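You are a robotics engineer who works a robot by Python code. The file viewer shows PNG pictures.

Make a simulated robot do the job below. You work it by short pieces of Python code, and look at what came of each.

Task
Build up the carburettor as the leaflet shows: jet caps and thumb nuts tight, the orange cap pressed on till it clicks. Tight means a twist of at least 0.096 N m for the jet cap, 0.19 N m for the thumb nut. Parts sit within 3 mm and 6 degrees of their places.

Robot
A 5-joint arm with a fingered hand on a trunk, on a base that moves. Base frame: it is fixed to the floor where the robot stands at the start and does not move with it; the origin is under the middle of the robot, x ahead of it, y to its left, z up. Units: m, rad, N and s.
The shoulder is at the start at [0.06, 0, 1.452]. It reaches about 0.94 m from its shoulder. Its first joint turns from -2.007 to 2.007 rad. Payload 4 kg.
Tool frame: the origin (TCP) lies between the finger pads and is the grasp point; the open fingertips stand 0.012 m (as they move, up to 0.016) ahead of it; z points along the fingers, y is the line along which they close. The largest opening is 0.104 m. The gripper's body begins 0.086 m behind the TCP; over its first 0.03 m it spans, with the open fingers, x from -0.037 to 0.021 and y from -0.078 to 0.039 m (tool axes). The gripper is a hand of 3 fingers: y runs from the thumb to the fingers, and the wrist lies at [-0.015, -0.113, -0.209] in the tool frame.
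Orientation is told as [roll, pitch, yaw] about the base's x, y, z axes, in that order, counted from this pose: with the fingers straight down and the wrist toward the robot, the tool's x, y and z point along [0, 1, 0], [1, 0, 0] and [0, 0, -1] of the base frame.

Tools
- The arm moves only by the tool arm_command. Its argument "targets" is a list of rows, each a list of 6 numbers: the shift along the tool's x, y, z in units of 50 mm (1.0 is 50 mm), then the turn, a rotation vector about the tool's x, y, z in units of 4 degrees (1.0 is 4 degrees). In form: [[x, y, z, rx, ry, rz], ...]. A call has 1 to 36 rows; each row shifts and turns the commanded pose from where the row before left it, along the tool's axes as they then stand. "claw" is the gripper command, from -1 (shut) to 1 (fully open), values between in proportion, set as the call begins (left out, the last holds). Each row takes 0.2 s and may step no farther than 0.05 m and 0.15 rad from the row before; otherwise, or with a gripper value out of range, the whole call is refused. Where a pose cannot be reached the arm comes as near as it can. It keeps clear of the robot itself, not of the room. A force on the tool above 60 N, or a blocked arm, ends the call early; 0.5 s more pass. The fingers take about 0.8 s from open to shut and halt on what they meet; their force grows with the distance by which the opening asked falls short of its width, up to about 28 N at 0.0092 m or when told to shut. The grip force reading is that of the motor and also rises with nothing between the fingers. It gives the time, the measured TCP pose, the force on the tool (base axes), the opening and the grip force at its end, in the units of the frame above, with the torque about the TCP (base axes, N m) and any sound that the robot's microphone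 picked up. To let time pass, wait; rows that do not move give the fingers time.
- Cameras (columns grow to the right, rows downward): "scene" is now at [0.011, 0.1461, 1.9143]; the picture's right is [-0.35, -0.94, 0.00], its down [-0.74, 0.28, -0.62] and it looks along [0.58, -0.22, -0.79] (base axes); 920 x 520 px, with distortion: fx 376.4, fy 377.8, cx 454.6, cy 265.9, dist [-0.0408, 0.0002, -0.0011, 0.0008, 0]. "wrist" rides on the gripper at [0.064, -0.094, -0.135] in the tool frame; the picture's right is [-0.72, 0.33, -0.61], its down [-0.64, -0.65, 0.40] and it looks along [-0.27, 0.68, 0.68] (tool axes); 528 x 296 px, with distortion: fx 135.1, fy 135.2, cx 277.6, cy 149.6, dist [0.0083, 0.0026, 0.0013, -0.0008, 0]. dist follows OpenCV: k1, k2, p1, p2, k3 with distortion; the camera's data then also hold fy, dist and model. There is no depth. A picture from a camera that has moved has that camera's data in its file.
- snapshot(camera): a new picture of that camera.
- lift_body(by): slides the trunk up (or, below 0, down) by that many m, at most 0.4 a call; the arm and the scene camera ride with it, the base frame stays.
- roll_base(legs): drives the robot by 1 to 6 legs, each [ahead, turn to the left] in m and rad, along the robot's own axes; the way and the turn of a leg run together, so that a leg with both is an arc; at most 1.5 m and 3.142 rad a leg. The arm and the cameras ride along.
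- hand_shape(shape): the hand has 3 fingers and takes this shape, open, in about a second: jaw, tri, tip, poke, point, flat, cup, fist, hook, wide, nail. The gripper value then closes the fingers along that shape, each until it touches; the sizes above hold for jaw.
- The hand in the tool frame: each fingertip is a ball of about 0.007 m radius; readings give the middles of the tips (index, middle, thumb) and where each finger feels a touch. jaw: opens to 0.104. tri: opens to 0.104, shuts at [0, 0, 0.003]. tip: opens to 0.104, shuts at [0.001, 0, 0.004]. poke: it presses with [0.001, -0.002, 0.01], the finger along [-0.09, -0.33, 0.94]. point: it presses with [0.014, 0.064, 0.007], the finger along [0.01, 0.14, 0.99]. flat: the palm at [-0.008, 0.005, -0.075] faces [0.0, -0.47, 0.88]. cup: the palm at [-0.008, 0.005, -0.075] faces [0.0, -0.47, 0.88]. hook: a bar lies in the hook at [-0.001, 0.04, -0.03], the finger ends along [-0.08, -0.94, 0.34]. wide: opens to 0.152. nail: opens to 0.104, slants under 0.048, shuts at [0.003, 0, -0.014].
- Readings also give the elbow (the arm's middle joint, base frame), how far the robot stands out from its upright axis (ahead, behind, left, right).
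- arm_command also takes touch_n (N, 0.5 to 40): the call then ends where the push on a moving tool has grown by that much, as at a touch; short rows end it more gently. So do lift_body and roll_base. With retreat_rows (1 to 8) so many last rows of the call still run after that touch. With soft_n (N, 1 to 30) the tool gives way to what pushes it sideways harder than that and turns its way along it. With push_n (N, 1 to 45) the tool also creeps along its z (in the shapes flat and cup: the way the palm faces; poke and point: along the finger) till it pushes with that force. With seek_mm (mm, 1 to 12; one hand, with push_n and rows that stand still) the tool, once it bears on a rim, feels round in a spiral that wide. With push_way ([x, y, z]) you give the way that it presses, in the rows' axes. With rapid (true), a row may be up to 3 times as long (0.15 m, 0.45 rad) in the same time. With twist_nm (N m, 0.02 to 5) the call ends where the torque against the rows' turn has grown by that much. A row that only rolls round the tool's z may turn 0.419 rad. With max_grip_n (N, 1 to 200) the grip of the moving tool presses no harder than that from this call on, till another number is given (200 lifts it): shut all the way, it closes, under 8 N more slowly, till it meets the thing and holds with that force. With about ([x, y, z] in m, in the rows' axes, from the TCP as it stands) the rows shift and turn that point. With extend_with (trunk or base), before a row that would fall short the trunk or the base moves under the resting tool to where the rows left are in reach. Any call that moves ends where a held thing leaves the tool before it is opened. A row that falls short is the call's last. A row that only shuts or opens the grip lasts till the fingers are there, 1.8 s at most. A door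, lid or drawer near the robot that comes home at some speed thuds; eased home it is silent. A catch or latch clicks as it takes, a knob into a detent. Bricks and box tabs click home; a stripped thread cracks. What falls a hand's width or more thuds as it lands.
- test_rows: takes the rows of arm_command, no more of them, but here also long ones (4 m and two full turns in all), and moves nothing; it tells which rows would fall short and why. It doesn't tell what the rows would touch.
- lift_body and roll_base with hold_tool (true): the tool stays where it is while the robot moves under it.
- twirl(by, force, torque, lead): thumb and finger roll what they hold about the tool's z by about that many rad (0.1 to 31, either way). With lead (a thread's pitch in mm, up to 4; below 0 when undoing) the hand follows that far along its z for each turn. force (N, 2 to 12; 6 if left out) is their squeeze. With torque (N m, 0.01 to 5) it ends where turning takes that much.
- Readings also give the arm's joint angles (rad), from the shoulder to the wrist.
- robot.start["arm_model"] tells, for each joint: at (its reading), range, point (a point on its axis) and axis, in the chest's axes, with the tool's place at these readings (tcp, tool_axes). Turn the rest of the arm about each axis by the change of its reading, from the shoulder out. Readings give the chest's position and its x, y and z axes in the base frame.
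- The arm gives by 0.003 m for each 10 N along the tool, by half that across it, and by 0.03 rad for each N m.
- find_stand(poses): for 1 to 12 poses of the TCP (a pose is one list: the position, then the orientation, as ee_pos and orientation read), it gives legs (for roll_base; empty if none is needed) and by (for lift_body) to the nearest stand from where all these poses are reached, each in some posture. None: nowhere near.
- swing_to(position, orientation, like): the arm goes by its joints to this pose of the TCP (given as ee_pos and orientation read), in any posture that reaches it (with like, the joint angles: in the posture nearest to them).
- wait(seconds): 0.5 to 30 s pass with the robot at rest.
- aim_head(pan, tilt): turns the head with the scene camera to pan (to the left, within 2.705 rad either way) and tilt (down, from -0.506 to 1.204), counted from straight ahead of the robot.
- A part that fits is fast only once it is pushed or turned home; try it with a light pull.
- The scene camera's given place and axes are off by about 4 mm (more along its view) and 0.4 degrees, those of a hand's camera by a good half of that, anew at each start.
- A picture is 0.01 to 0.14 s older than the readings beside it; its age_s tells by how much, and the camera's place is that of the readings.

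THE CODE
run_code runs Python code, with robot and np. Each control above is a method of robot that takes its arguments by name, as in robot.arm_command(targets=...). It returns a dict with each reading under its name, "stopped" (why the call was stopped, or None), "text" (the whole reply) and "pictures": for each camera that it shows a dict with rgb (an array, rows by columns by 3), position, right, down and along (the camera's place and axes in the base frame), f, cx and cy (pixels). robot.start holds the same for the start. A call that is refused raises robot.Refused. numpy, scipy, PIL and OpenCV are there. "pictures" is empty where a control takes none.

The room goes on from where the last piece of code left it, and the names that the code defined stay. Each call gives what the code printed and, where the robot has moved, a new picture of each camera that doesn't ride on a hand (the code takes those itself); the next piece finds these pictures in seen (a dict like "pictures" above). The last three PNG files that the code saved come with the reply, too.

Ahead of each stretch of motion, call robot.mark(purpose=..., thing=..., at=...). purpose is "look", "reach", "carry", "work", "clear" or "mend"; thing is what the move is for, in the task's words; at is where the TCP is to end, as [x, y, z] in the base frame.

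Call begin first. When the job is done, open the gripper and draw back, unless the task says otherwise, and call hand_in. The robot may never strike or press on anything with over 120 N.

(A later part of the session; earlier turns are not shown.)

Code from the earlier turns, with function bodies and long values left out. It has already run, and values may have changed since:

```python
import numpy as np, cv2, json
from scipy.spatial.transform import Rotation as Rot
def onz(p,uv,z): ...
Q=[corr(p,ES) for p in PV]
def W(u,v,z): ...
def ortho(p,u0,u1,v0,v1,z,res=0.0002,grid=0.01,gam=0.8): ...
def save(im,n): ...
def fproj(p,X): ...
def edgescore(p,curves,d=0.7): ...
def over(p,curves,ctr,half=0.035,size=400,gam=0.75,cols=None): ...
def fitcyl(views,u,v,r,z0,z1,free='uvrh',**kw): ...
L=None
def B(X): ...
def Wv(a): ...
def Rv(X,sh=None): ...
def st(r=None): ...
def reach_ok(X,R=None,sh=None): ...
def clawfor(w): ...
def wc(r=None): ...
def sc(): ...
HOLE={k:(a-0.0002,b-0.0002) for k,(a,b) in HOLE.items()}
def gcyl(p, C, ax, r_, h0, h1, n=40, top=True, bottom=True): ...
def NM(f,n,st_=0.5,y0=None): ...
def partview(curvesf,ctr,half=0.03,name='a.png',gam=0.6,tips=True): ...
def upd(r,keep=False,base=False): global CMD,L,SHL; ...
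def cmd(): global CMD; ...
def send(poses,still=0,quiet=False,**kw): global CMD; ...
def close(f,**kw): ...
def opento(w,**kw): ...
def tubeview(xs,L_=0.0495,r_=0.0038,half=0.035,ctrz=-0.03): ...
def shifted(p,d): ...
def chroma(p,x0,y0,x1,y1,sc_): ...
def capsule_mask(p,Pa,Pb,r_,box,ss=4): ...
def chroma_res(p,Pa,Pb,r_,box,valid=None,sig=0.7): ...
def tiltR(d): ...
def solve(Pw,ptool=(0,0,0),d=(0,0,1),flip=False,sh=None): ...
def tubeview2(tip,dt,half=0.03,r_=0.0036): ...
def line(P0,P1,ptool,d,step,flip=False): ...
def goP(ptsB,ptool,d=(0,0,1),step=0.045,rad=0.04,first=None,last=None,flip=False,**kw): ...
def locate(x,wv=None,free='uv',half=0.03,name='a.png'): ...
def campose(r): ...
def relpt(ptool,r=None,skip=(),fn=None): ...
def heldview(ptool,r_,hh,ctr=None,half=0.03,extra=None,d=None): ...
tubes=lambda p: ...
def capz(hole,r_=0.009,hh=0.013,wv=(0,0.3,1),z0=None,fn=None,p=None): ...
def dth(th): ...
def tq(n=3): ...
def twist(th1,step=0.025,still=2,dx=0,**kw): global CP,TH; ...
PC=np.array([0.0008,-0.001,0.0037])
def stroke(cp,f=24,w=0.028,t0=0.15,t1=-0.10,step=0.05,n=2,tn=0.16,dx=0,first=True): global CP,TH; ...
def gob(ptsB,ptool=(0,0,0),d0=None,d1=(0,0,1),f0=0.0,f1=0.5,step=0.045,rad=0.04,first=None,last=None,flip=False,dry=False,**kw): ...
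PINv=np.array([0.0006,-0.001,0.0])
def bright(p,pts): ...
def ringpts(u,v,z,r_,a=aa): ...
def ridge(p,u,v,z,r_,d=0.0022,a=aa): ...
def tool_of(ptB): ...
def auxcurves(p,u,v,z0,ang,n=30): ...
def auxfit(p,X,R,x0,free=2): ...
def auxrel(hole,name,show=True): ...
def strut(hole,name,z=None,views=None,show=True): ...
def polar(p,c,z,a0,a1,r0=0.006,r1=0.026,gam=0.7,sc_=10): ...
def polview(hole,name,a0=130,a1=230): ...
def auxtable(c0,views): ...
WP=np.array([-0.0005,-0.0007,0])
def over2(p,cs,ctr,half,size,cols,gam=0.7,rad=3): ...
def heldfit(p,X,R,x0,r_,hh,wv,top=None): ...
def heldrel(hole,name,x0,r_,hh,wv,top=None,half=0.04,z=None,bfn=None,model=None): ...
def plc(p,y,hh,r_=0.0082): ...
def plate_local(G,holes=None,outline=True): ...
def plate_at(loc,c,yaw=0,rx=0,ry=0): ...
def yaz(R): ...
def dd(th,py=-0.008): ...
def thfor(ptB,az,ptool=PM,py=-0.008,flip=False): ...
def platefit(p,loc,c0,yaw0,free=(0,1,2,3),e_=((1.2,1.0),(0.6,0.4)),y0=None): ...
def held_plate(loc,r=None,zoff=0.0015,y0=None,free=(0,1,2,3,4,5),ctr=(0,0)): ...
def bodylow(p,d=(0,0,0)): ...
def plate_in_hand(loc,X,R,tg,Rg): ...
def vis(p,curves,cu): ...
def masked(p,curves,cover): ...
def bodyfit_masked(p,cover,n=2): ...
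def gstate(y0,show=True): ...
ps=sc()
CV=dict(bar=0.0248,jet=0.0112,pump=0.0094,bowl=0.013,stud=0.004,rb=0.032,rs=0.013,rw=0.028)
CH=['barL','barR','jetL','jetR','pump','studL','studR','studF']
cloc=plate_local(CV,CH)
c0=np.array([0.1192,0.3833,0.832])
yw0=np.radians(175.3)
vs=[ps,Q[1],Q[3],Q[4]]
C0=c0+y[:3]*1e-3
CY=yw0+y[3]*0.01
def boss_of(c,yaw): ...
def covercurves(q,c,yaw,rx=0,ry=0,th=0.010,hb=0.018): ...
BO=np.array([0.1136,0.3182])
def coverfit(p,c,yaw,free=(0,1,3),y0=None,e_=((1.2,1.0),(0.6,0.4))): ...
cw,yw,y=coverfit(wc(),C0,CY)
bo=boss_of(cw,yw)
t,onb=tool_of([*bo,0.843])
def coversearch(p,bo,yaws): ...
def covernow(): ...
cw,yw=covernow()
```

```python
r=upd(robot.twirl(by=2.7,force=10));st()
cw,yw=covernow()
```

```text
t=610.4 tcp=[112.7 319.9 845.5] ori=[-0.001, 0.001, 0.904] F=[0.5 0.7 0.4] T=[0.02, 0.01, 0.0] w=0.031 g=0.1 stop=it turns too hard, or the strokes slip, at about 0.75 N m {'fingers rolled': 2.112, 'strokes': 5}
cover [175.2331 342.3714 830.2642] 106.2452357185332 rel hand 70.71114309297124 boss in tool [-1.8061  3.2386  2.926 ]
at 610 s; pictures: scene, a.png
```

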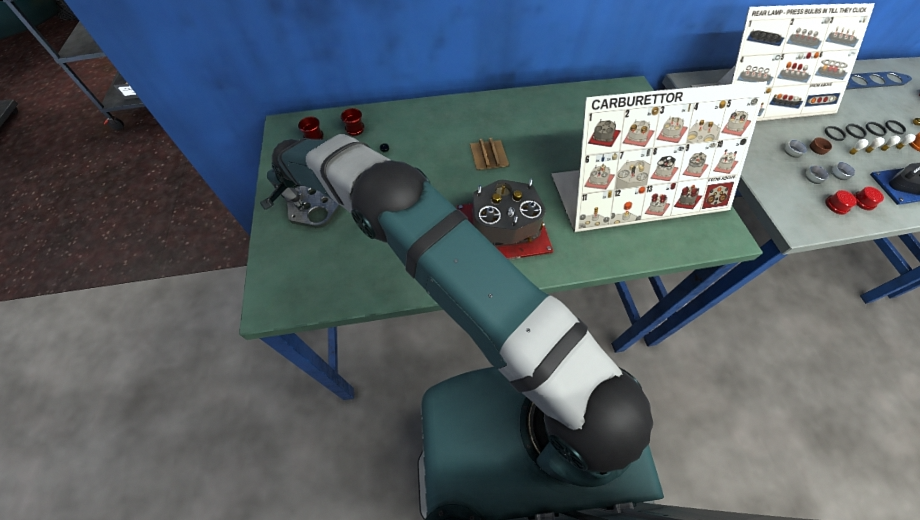

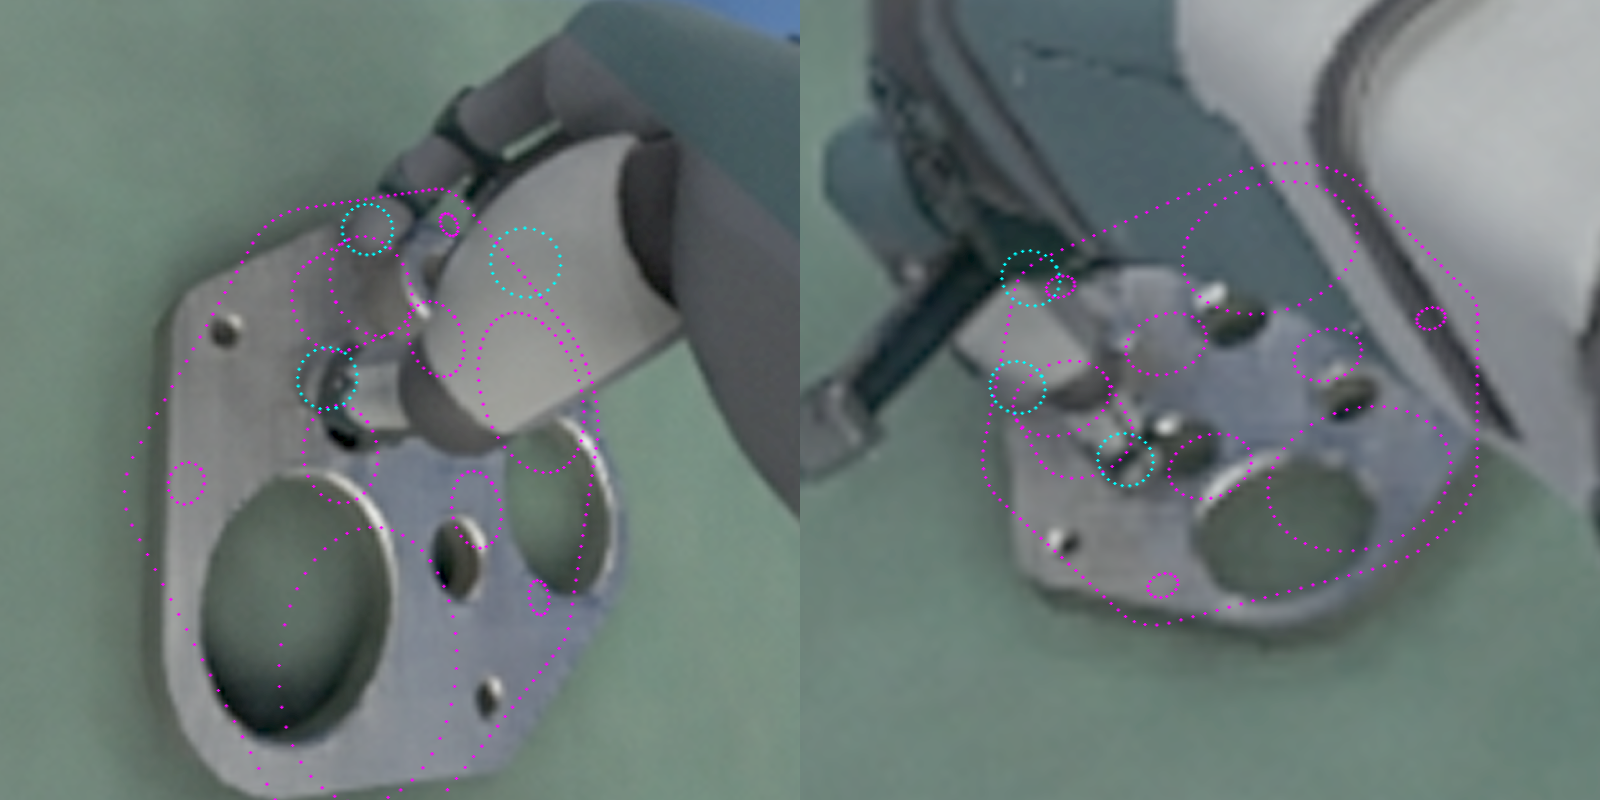

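```python
def coverglobal(p,bo0,yaws,rng_=0.024):
    best=[]
    for yw in yaws:
        for du in np.arange(-rng_,rng_+1e-6,0.004):
            for dv in np.arange(-rng_,rng_+1e-6,0.004):
                c=np.r_[bo0+[du,dv]-0.065*np.array([-np.sin(yw),np.cos(yw)]),C0[2]];best.append((edgescore(p,plate_at(cloc,c,yw),2.0),yw,c))
    best.sort(key=lambda a:-a[0]);res=[]
    for s_,yw,c in best[:5]:
        c2,y2,_=coverfit(p,c,yw,e_=((1.5,1.5),(1.0,0.8),(0.6,0.4)));res.append((edgescore(p,plate_at(cloc,c2,y2),0.7),c2,y2))
    res.sort(key=lambda a:-a[0]);return res[0][1:]
def covershow(cw,yw):
    X,R=campose(L);t,onb=tool_of([*boss_of(cw,yw),0.843]);print('cover',cw*1000,np.degrees(yw),'rel hand',np.degrees(yw+np.pi/2-yaz(R)),'boss in tool',t*1000,onb*1000)
    partview(lambda q:covercurves(q,cw,yw),np.r_[(cw[:2]+boss_of(cw,yw))/2,0.83],0.11);return onb
cw,yw=coverglobal(wc(),np.array([0.122,0.327]),np.radians(np.arange(60,110,4.)),0.016)
onb=covershow(cw,yw);print(L['fingertips'])
```

```text
cover [181.3928 330.8033 830.2642] 74.52909368539122 rel hand 38.99500105982926 boss in tool [-20.5452  19.2914   2.9249] [118.5443 347.123  843.0962]
[[0.003, 0.0215, 0.0038], [-0.009, -0.0033, -0.0503], [-0.0039, -0.0218, 0.0031]]
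at 610 s; pictures: a.png
```

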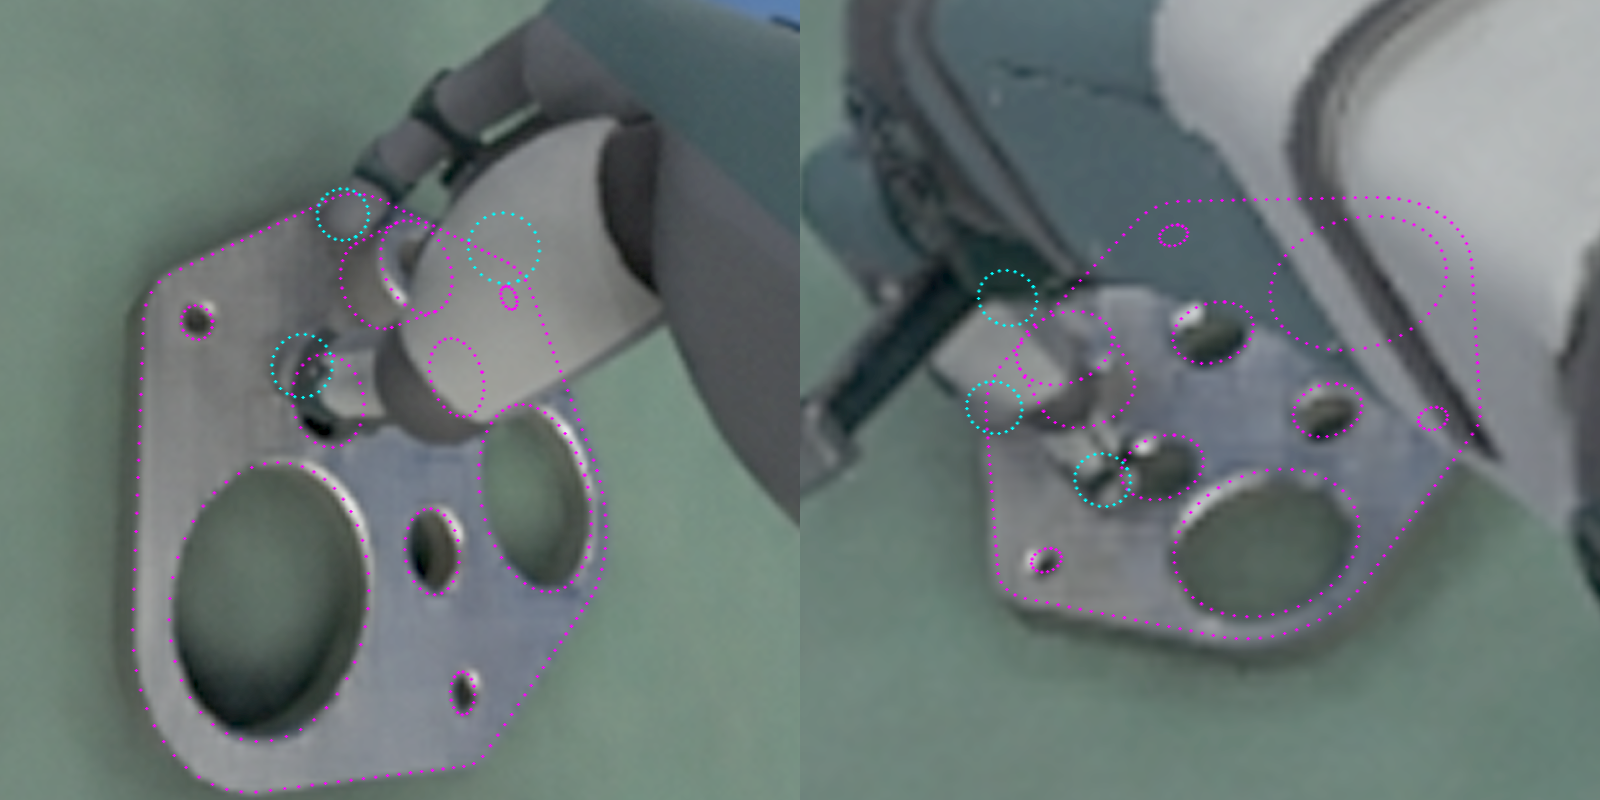

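```python
robot.mark(purpose='mend',thing='cover',at=W(0.1187,0.3475,0.846).tolist())
P0=B(cmd()[0]+cmd()[1]@PC);P1=np.array([0.1180,0.3465,0.8428])
ps_=[]
for f,dz,ft in ((0.03,0.008,0.1),(0.25,0.016,0.35),(0.6,0.017,0.62),(0.92,0.012,0.87),(1,0.004,1),(1,0,1)):
    ps_.append(solve(Wv(P0+(P1-P0)*f+[0,0,dz]),PC,dth(0.25*ft)))
print([reach_ok(*q) for q in ps_])
send(ps_,still=1,claw=clawfor(0.044),touch_n=5);CP=Wv(P1);TH=0.25
cw,yw,_=coverfit(wc(),cw,yw,e_=((1.5,1.5),(1.0,0.8),(0.6,0.4)));onb=covershow(cw,yw)
```

```text
[None, None, None, None, None, None]
t=613.0 tcp=[117.6 347.8 845.1] ori=[-0.252, -0.002, 1.216] F=[-0.3 -0.3 -0.2] T=[0.02, 0.02, 0.02] w=0.0439 g=0.0 stop=None 
   rows 7 pose [117.3 346.9 845.5] cmd [117.1 347.  846.6] meanF  tips [[-0.0011, 0.0295, 0.0051], [-0.0092, -0.0035, -0.0474], [-0.0003, -0.0302, 0.0027]]
cover [181.0259 328.998  830.2642] 74.3716229383091 rel hand 20.945471340522523 boss in tool [-0.5054 -0.9587  3.0615] [118.6254 347.4142 843.7416]
at 613 s; pictures: scene, a.png
```

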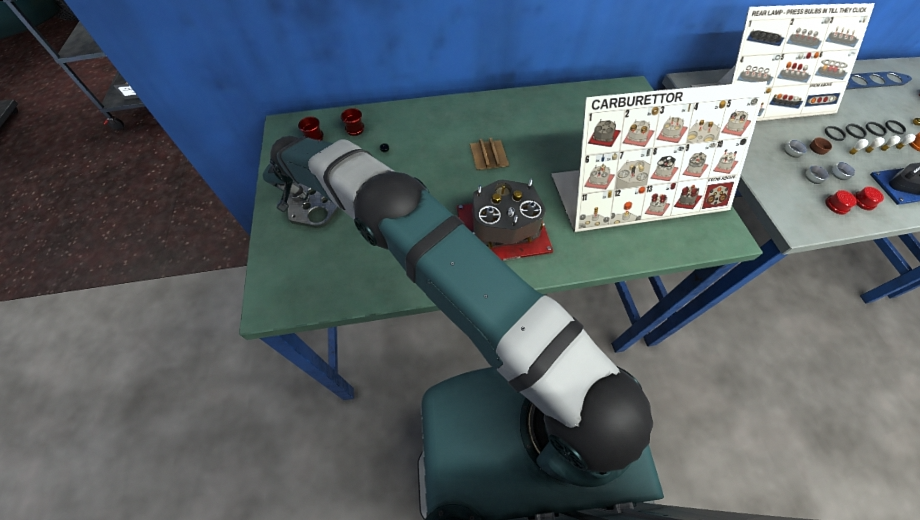

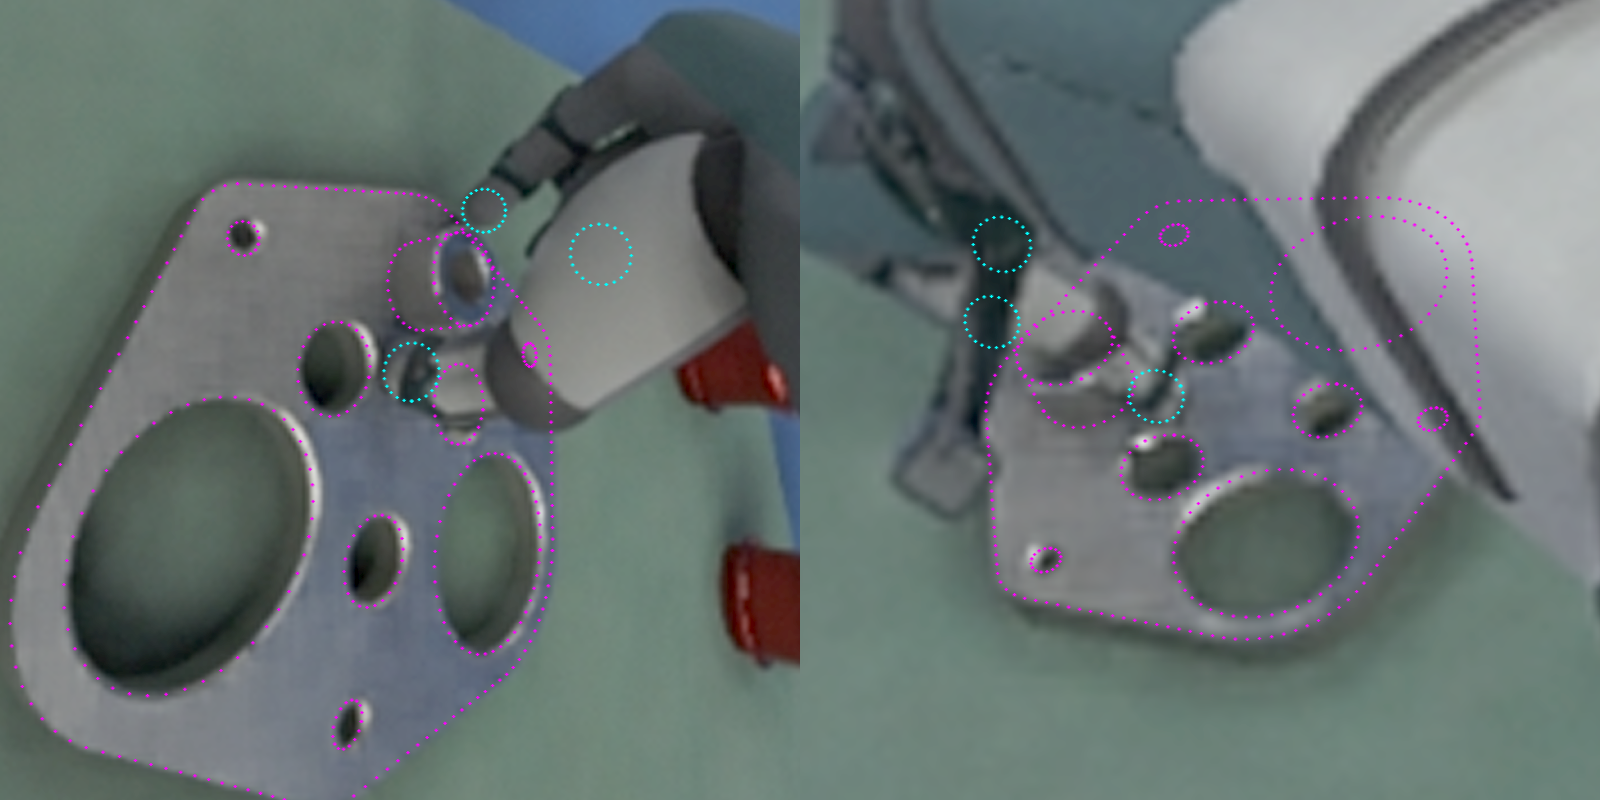

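```python
robot.mark(purpose='work',thing='cover',at=W(0.118,0.3465,0.846).tolist())
close(18)
twist(-0.14,step=0.04,still=1)
bo=B(campose(L)[0]+campose(L)[1]@PC)[:2];cw,yw,_=coversearch(wc(),bo,np.radians(np.arange(36,66,1.5)));onb=covershow(cw,yw)
print('target',np.degrees(yaz(Rv(W(*boss_of(cw,yw),0.846)))-yaz(Rv(W(*HOLE['bowl'],0.95)))))
```

```text
t=615.8 tcp=[117.8 347.5 845.6] ori=[-0.252, -0.004, 1.216] F=[0.  1.2 0.8] T=[0.05, -0.02, 0.0] w=0.0178 g=18.5 stop=None {'touch': [[0.0019, 0.0122, 0.0029], None, [-0.0003, -0.0134, 0.0028]]}
   rows 1 pose [117.5 346.6 846. ] cmd [117.1 347.  846.6] meanF [0.2 0.2 0.2] tips [[0.0023, 0.0121, 0.0026], [-0.0081, -0.0031, -0.0582], [0.0014, -0.0155, 0.0014]]
t=618.2 tcp=[117.3 346.2 848.2] ori=[0.138, 0.003, 0.687] F=[-0.   1.4  2.4] T=[0.06, -0.07, 0.05] w=0.0137 g=17.7 stop=None {'touch': [[0.0001, 0.0116, 0.0047], None, [-0.0046, -0.0143, 0.0017]]}
   rows 11 pose [117.9 346.5 847.8] cmd [118.8 347.9 846.4] meanF  tips [[0.001, 0.0123, 0.0044], [-0.0079, -0.0028, -0.0591], [-0.0057, -0.0146, 0.002]]
cover [180.8278 321.2626 830.2642] 65.85824435491914 rel hand 42.654436635941835 boss in tool [-3.8089 -0.3628  3.8129] [121.9364 348.8656 842.045 ]
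target 40.02846449853333
at 618 s; pictures: scene, a.png
```

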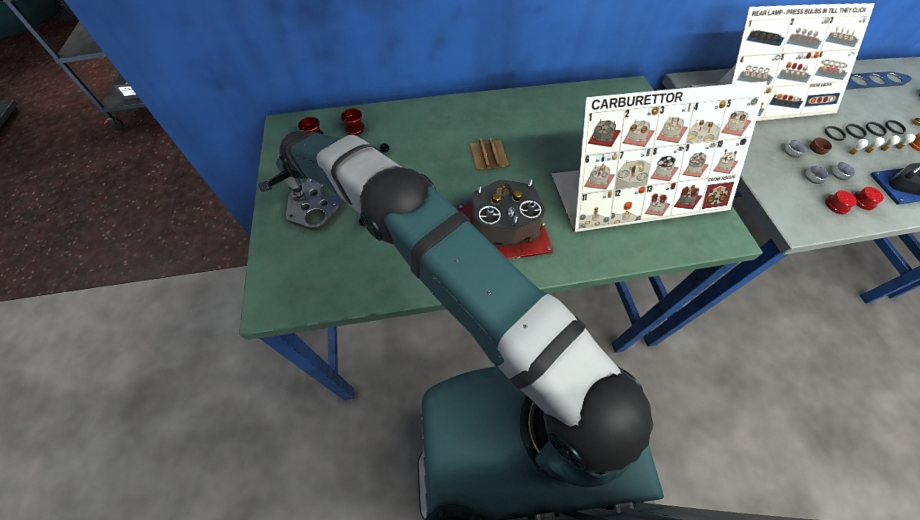

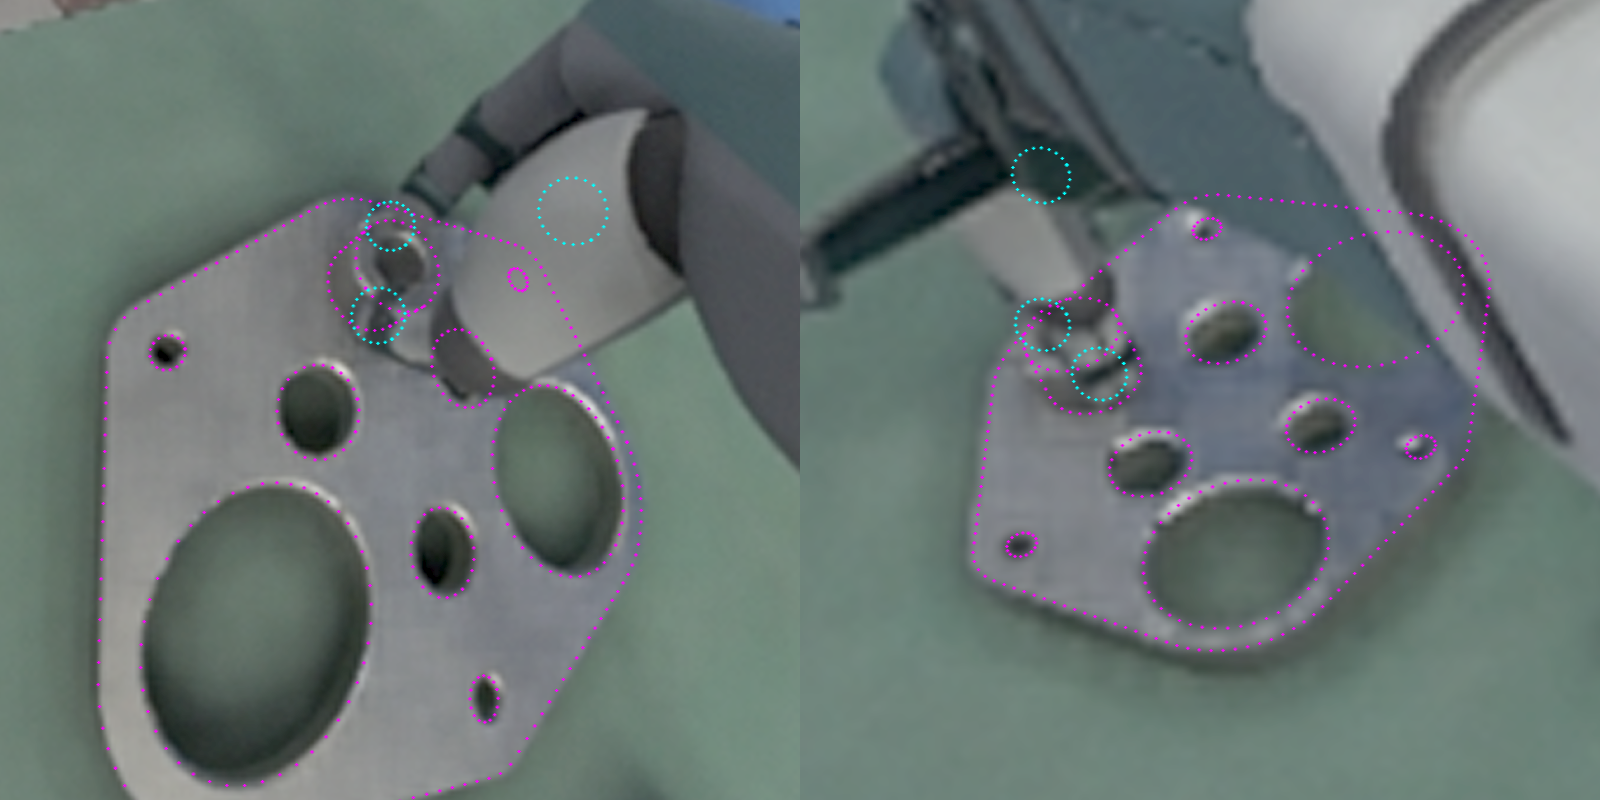

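```python
P0=B(CP);P1=P0+[0.038,0.026,0.0005]
ps_=[]
n=7
for i in range(1,n+1):
    f=i/n;f2=f*f*(3-2*f)*0.5+0.5*f
    ps_.append(solve(Wv(P0+(P1-P0)*f2+[-0.003*np.sin(np.pi*f2),0.004*np.sin(np.pi*f2),0]),PC,dth(-0.14-0.03*f2)))
print([reach_ok(*q) for q in ps_])
send(ps_,still=1);CP=Wv(P1);TH=-0.17
bo=B(campose(L)[0]+campose(L)[1]@PC)[:2];cw,yw,_=coversearch(wc(),bo,np.radians(np.arange(26,66,1.5)));onb=covershow(cw,yw)
print('target',np.degrees(yaz(Rv(W(*boss_of(cw,yw),0.846)))-yaz(Rv(W(*HOLE['bowl'],0.95)))))
```

```text
[None, None, None, None, None, None, None]
t=620.3 tcp=[158.  373.9 847.3] ori=[0.168, -0.001, 0.591] F=[ 1.4 -0.5  2.6] T=[0.01, 0.0, -0.05] w=0.0109 g=18.2 stop=None {'touch': [[0.0021, 0.0117, 0.0045], None, [-0.0028, -0.0146, 0.0026]]}
   rows 8 pose [157.2 373.4 847.8] cmd [157.1 373.9 846.8] meanF  tips [[0.0021, 0.0121, 0.0033], [-0.0079, -0.0028, -0.0591], [-0.0023, -0.0144, 0.0028]]
cover [205.4052 329.1603 830.2642] 48.64364359191202 rel hand 31.116156697155922 boss in tool [-0.7254 -0.8838  5.164 ] [157.1635 372.9862 841.5991]
target 36.91301200187482
at 620 s; pictures: scene, a.png
```

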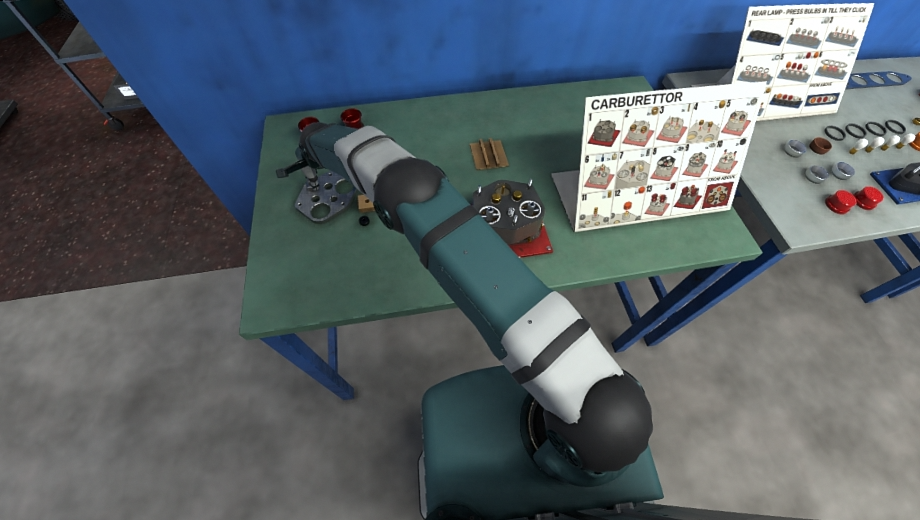

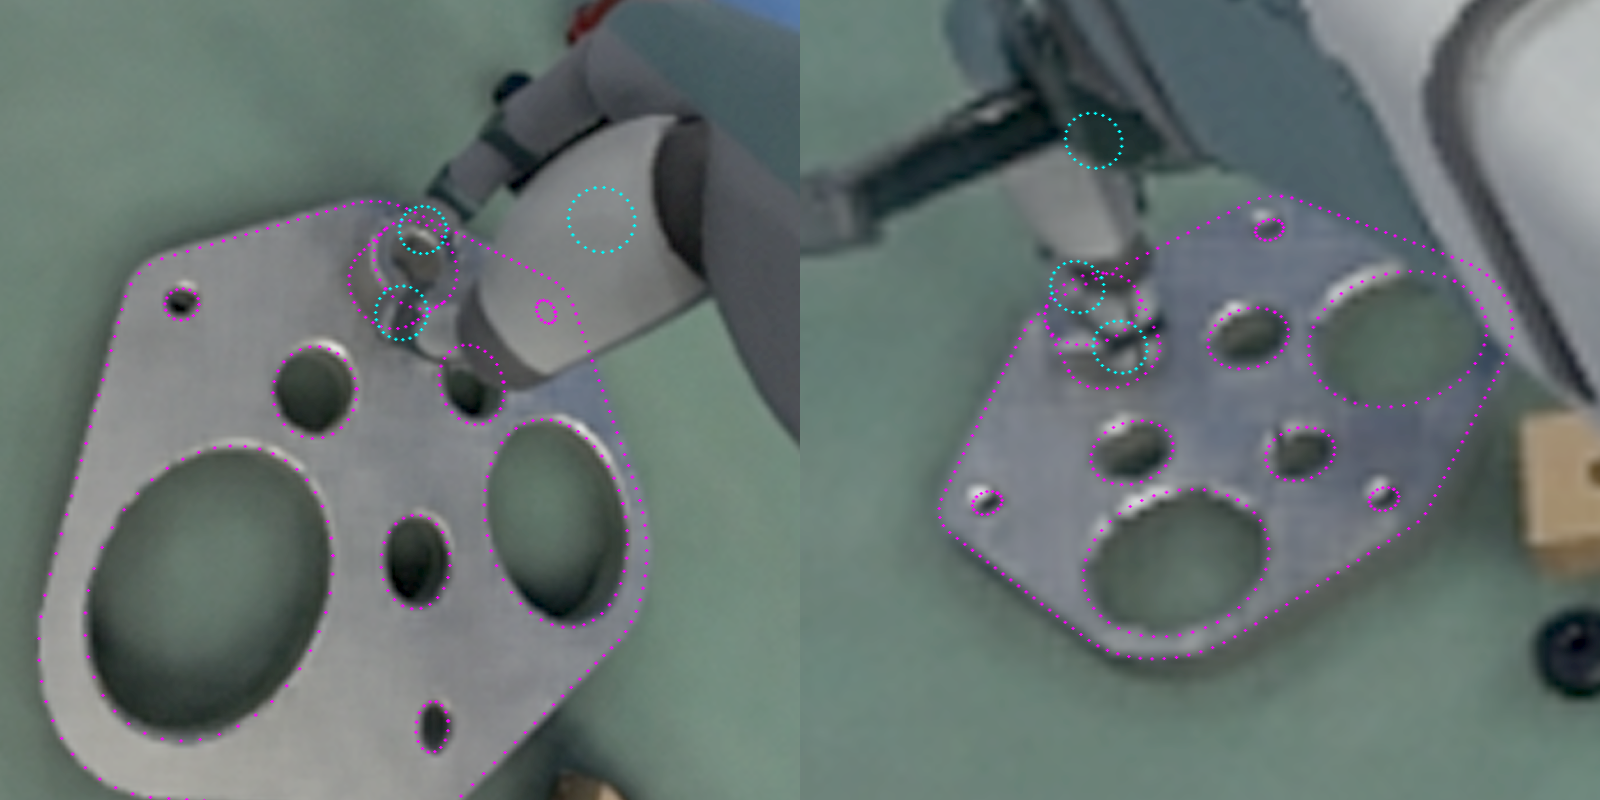

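```python
opento(0.042,quiet=True)
cw,yw,_=coverfit(wc(),cw,yw);t,onb=tool_of([*boss_of(cw,yw),0.843]);print(np.degrees(yw),t*1000,onb*1000)
gob([[onb[0]+0.0005,onb[1]+0.0003,0.8418]],WP+[0,0,0.0037],f1=1.0,step=0.0003,first=0.0003,last=0.0003,still=0,dry=True)
CP=W(onb[0]+0.0005,onb[1]+0.0003,0.8418)-cmd()[1]@(WP+[0,0,0.0037]-PC);twist(0,step=0.06,still=0)
close(10)
r=upd(robot.twirl(by=0.36,force=10));st()
bo=B(campose(L)[0]+campose(L)[1]@PC)[:2];cw,yw=coverglobal(wc(),bo,np.radians(np.arange(26,54,3.)),0.008);onb=covershow(cw,yw)
print('target',np.degrees(yaz(Rv(W(*boss_of(cw,yw),0.846)))-yaz(Rv(W(*HOLE['bowl'],0.95)))))
```

```text
48.84950788267203 [-1.1768 -0.7018  3.3384] [157.8284 373.3852 843.3219]
t=622.7 tcp=[157.3 373.2 845.3] ori=[0.0, 0.0, 0.82] F=[-0.3  0.1 -1. ] T=[0.01, -0.01, 0.0] w=0.0427 g=0.2 stop=None 
   rows 3 pose [157.1 373.9 845.3] cmd [157.4 374.3 845.7] meanF  tips [[-0.0002, 0.0282, 0.0039], [-0.0079, -0.0047, -0.0475], [-0.0008, -0.0287, 0.0035]]
t=624.4 tcp=[157.2 373.4 845.2] ori=[0.0, 0.0, 0.82] F=[0.  0.5 0. ] T=[0.03, -0.03, -0.01] w=0.0191 g=9.9 stop=None {'touch': [[0.0013, 0.0121, 0.0041], None, [-0.0005, -0.0144, 0.0028]]}
   rows 1 pose [157.  374.1 845.2] cmd [157.4 374.3 845.7] meanF [0.  0.2 0.1] tips [[-0.0002, 0.0148, 0.0041], [-0.0083, -0.0036, -0.0521], [-0.0002, -0.0178, 0.003]]
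t=629.3 tcp=[157.2 373.2 845.1] ori=[0.0, 0.002, 0.82] F=[ 0.6 -1.   0.4] T=[-0.01, -0.01, 0.0] w=0.0244 g=0.2 stop=None {'fingers rolled': 0.384, 'strokes': 2}
cover [204.3166 328.6341 830.2642] 46.3182189967467 rel hand 15.678725208516568 boss in tool [ 0.1529 -1.2641  2.0695] [158.0594 373.0765 843.8998]
target 36.81731404263225
at 629 s; pictures: scene, a.png
```

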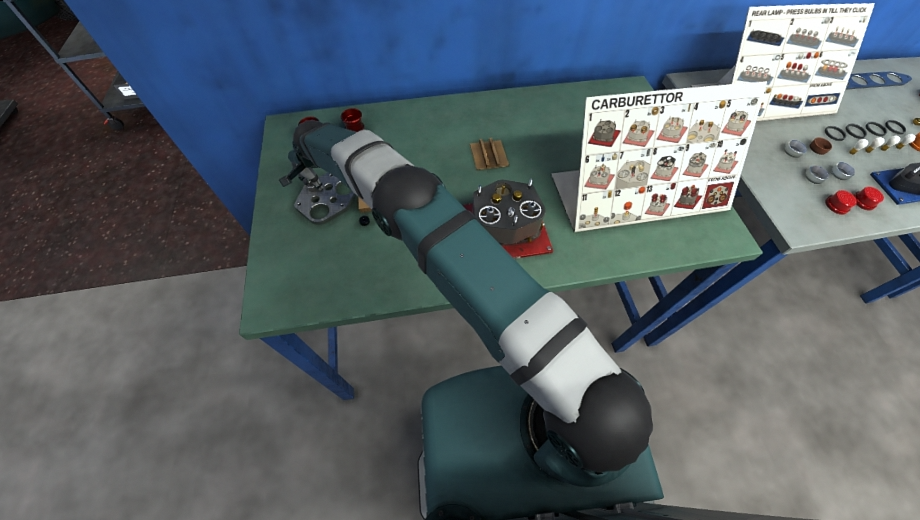

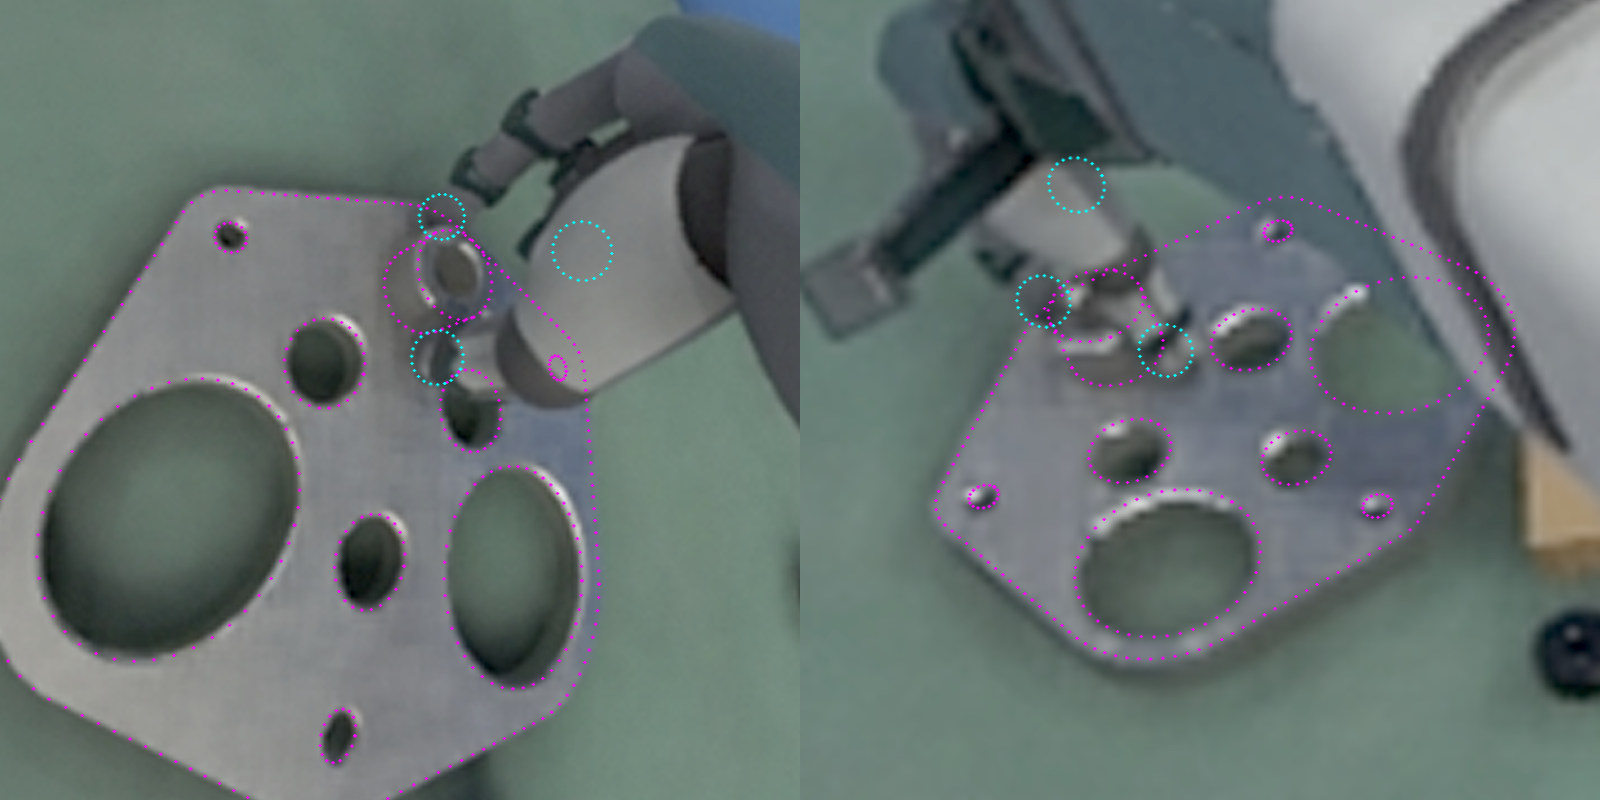

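```python
r=upd(robot.twirl(by=0.33,force=10));st()
bo=B(campose(L)[0]+campose(L)[1]@PC)[:2];cw,yw=coverglobal(wc(),bo,np.radians(np.arange(26,54,3.)),0.008);onb=covershow(cw,yw)
print('target',np.degrees(yaz(Rv(W(*boss_of(cw,yw),0.846)))-yaz(Rv(W(*HOLE['bowl'],0.95)))))
```

```text
t=636.6 tcp=[157.3 373.3 845.2] ori=[0.0, 0.002, 0.82] F=[-0.1 -0.2  0.3] T=[0.02, -0.02, 0.0] w=0.025 g=0.1 stop=None {'touch': [None, None, [-0.0027, -0.0135, 0.0028]], 'fingers rolled': 0.401, 'strokes': 2}
cover [203.5703 328.114  830.2642] 45.50277504962824 rel hand 14.860123197169424 boss in tool [ 0.2342 -1.0233  2.1811] [157.8635 373.3231 843.724 ]
target 36.81849784636925
at 637 s; pictures: scene, a.png
```

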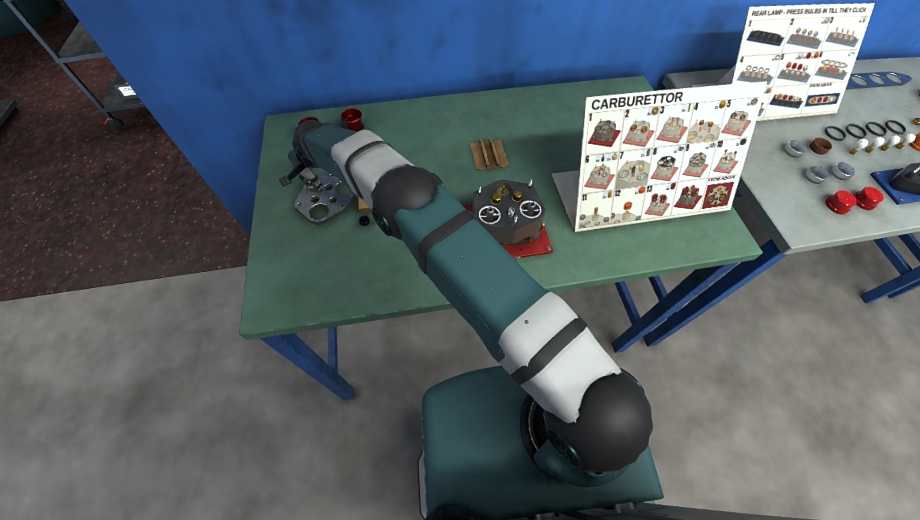

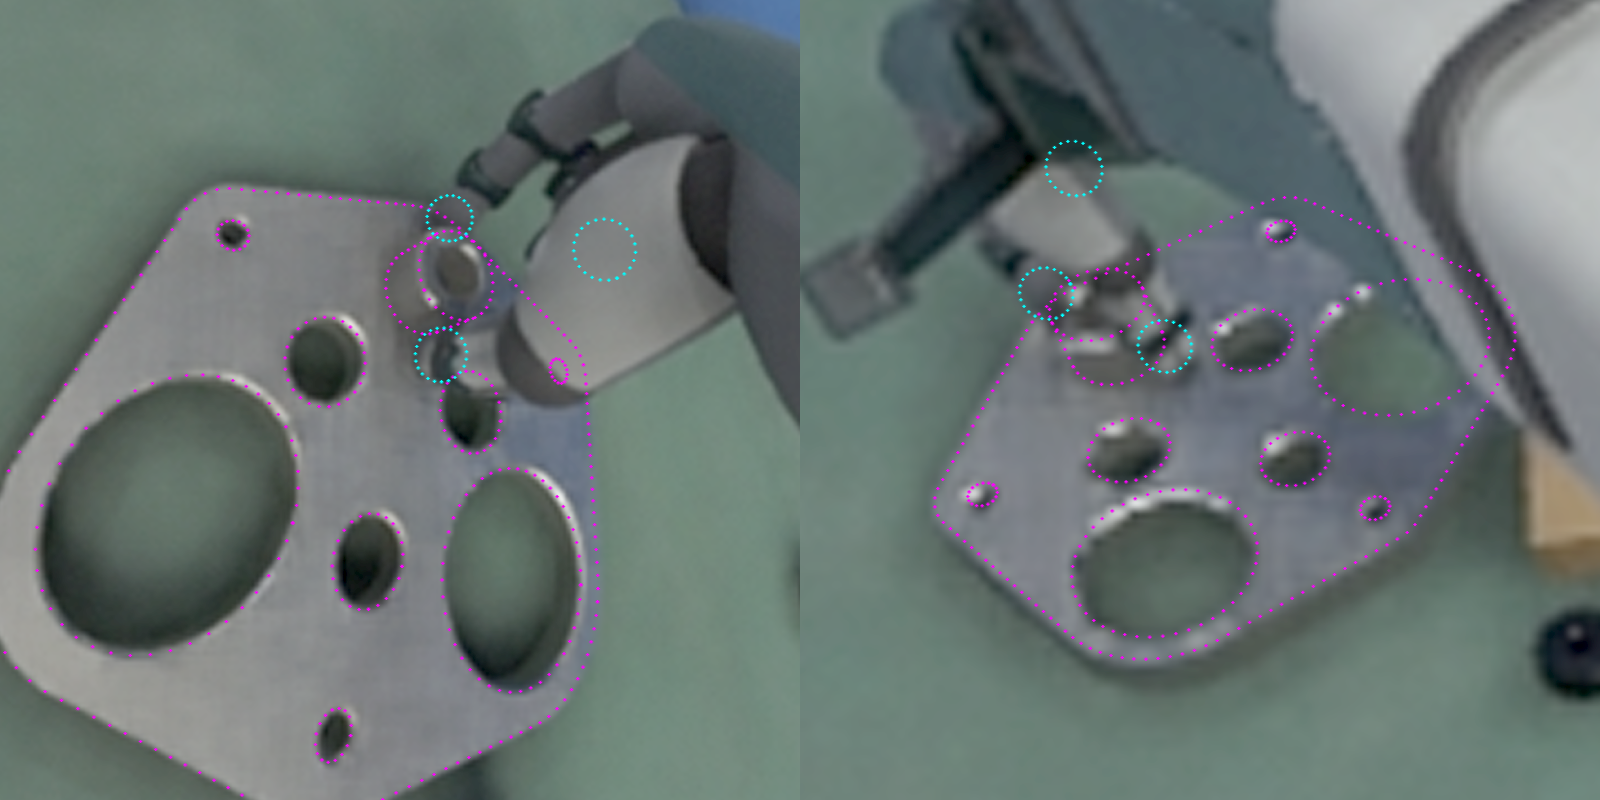

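```python
pw=wc();ps=sc()
print('block corner',[np.round(B(onz(Q[3],fproj(Q[3],W(0.27,0.32,0.836)),0.836))*1000,1)])
save(np.hstack([ortho(q,0.22,0.34,0.22,0.40,0.836,res=0.0003,gam=0.8) for q in (Q[3],Q[1],ps)]),'b.png')
opento(0.036,quiet=True);close(10,quiet=True)
P0=B(cmd()[0]+cmd()[1]@PC);P1=P0+[0.0175,0.0165,0.001]
ps_=[solve(Wv(P0+(P1-P0)*f),PC,dth(-0.115*min(1,f*1.1))) for f in (0.12,0.35,0.62,0.86,1.0)]
print([reach_ok(*q) for q in ps_])
send(ps_,still=1);CP=Wv(P1);TH=-0.115
bo=B(campose(L)[0]+campose(L)[1]@PC)[:2];cw,yw=coverglobal(wc(),bo,np.radians(np.arange(26,50,3.)),0.004);onb=covershow(cw,yw)
print('target',np.degrees(yaz(Rv(W(*boss_of(cw,yw),0.846)))-yaz(Rv(W(*HOLE['bowl'],0.95)))))
```

```text
block corner [array([270., 320., 836.])]
[None, None, None, None, None]
t=640.2 tcp=[175.4 390.6 847.2] ori=[0.113, -0.004, 0.629] F=[-0.3 -0.6 -0.4] T=[-0.09, 0.0, -0.02] w=0.019 g=10.2 stop=None {'touch': [[0.0009, 0.0099, 0.0026], None, [0.0018, -0.0168, 0.0008]]}
   rows 6 pose [175.5 390.2 847.2] cmd [175.7 390.9 846.8] meanF  tips [[0.0011, 0.012, 0.0027], [-0.0075, -0.0016, -0.0585], [0.002, -0.0181, 0.0022]]
cover [212.6541 335.1832 830.2642] 37.034913004726846 rel hand 17.018657969888668 boss in tool [ 2.3261 -1.8615  4.421 ] [173.6538 388.2028 842.6635]
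target 35.3045042783085
at 640 s; pictures: scene, b.png, a.png
```

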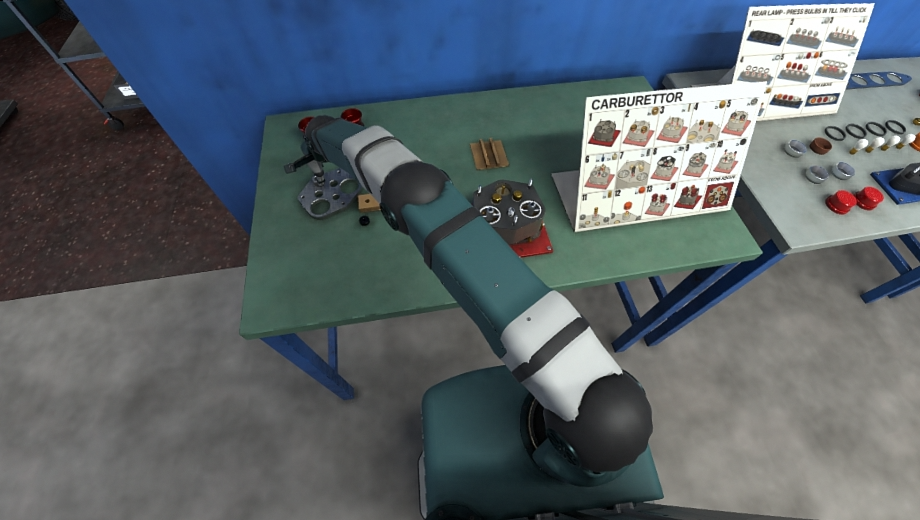

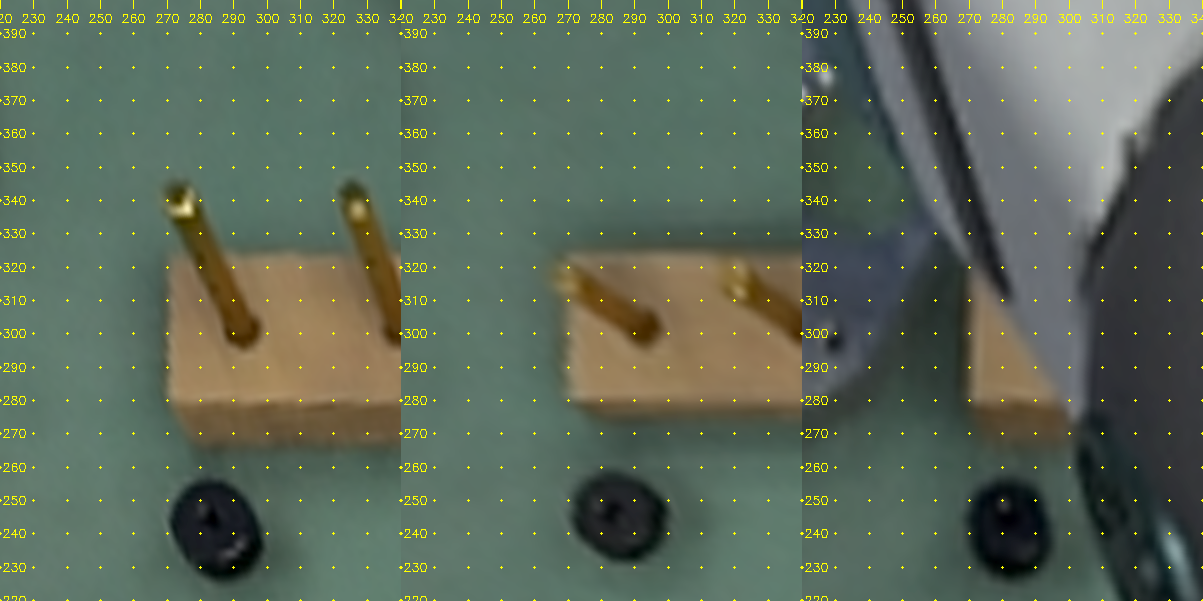

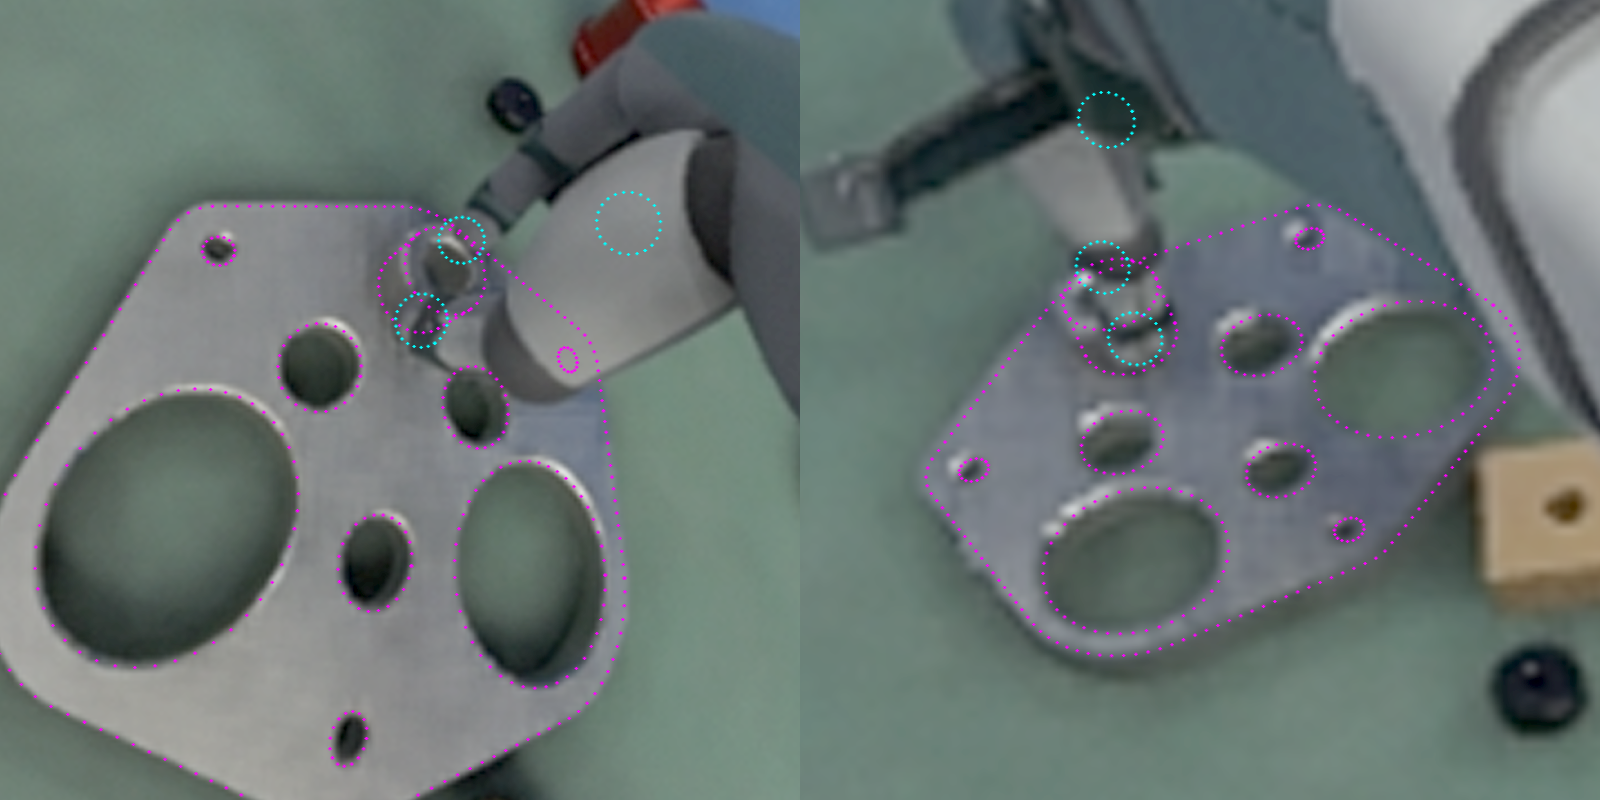

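```python
opento(0.042,quiet=True)
robot.mark(purpose='reach',thing='cover',at=W(0.174,0.388,0.845).tolist())
cw,yw,_=coverfit(wc(),cw,yw);t,onb=tool_of([*boss_of(cw,yw),0.843]);print(np.degrees(yw),t*1000,onb*1000)
TP=np.array([-0.0012,-0.0003,0.0])
send([solve(W(onb[0],onb[1],0.849),TP,dth(-0.06)),solve(W(onb[0],onb[1],0.852),TP)],quiet=True)
upd(robot.hand_shape(shape='tri'),keep=True)
send([solve(W(onb[0],onb[1],z),TP) for z in (0.852,0.851,0.849,0.847,0.8452)],still=1,claw=clawfor(0.040))
cw,yw,_=coverfit(wc(),cw,yw);onb=covershow(cw,yw)
```

```text
37.1771337916609 [ 2.6017 -1.8779  3.9091] [173.457  388.1146 843.2036]
t=645.9 tcp=[172.2 387.2 845.8] ori=[-0.001, -0.001, 0.795] F=[ 0.3  0.1 -0.4] T=[0.06, 0.03, 0.0] w=0.0397 g=0.0 stop=None 
   rows 6 pose [172.  387.3 845.3] cmd [172.3 387.8 845.2] meanF  tips [[0.0092, 0.0269, 0.0038], [-0.0094, 0.0271, 0.0039], [-0.0006, -0.028, 0.0029]]
cover [212.0319 336.4162 830.2642] 36.841835811468 rel hand 7.613737536585048 boss in tool [-1.5431  0.3691  1.8024] [173.4294 388.866  843.3976]
at 646 s; pictures: scene, a.png
```

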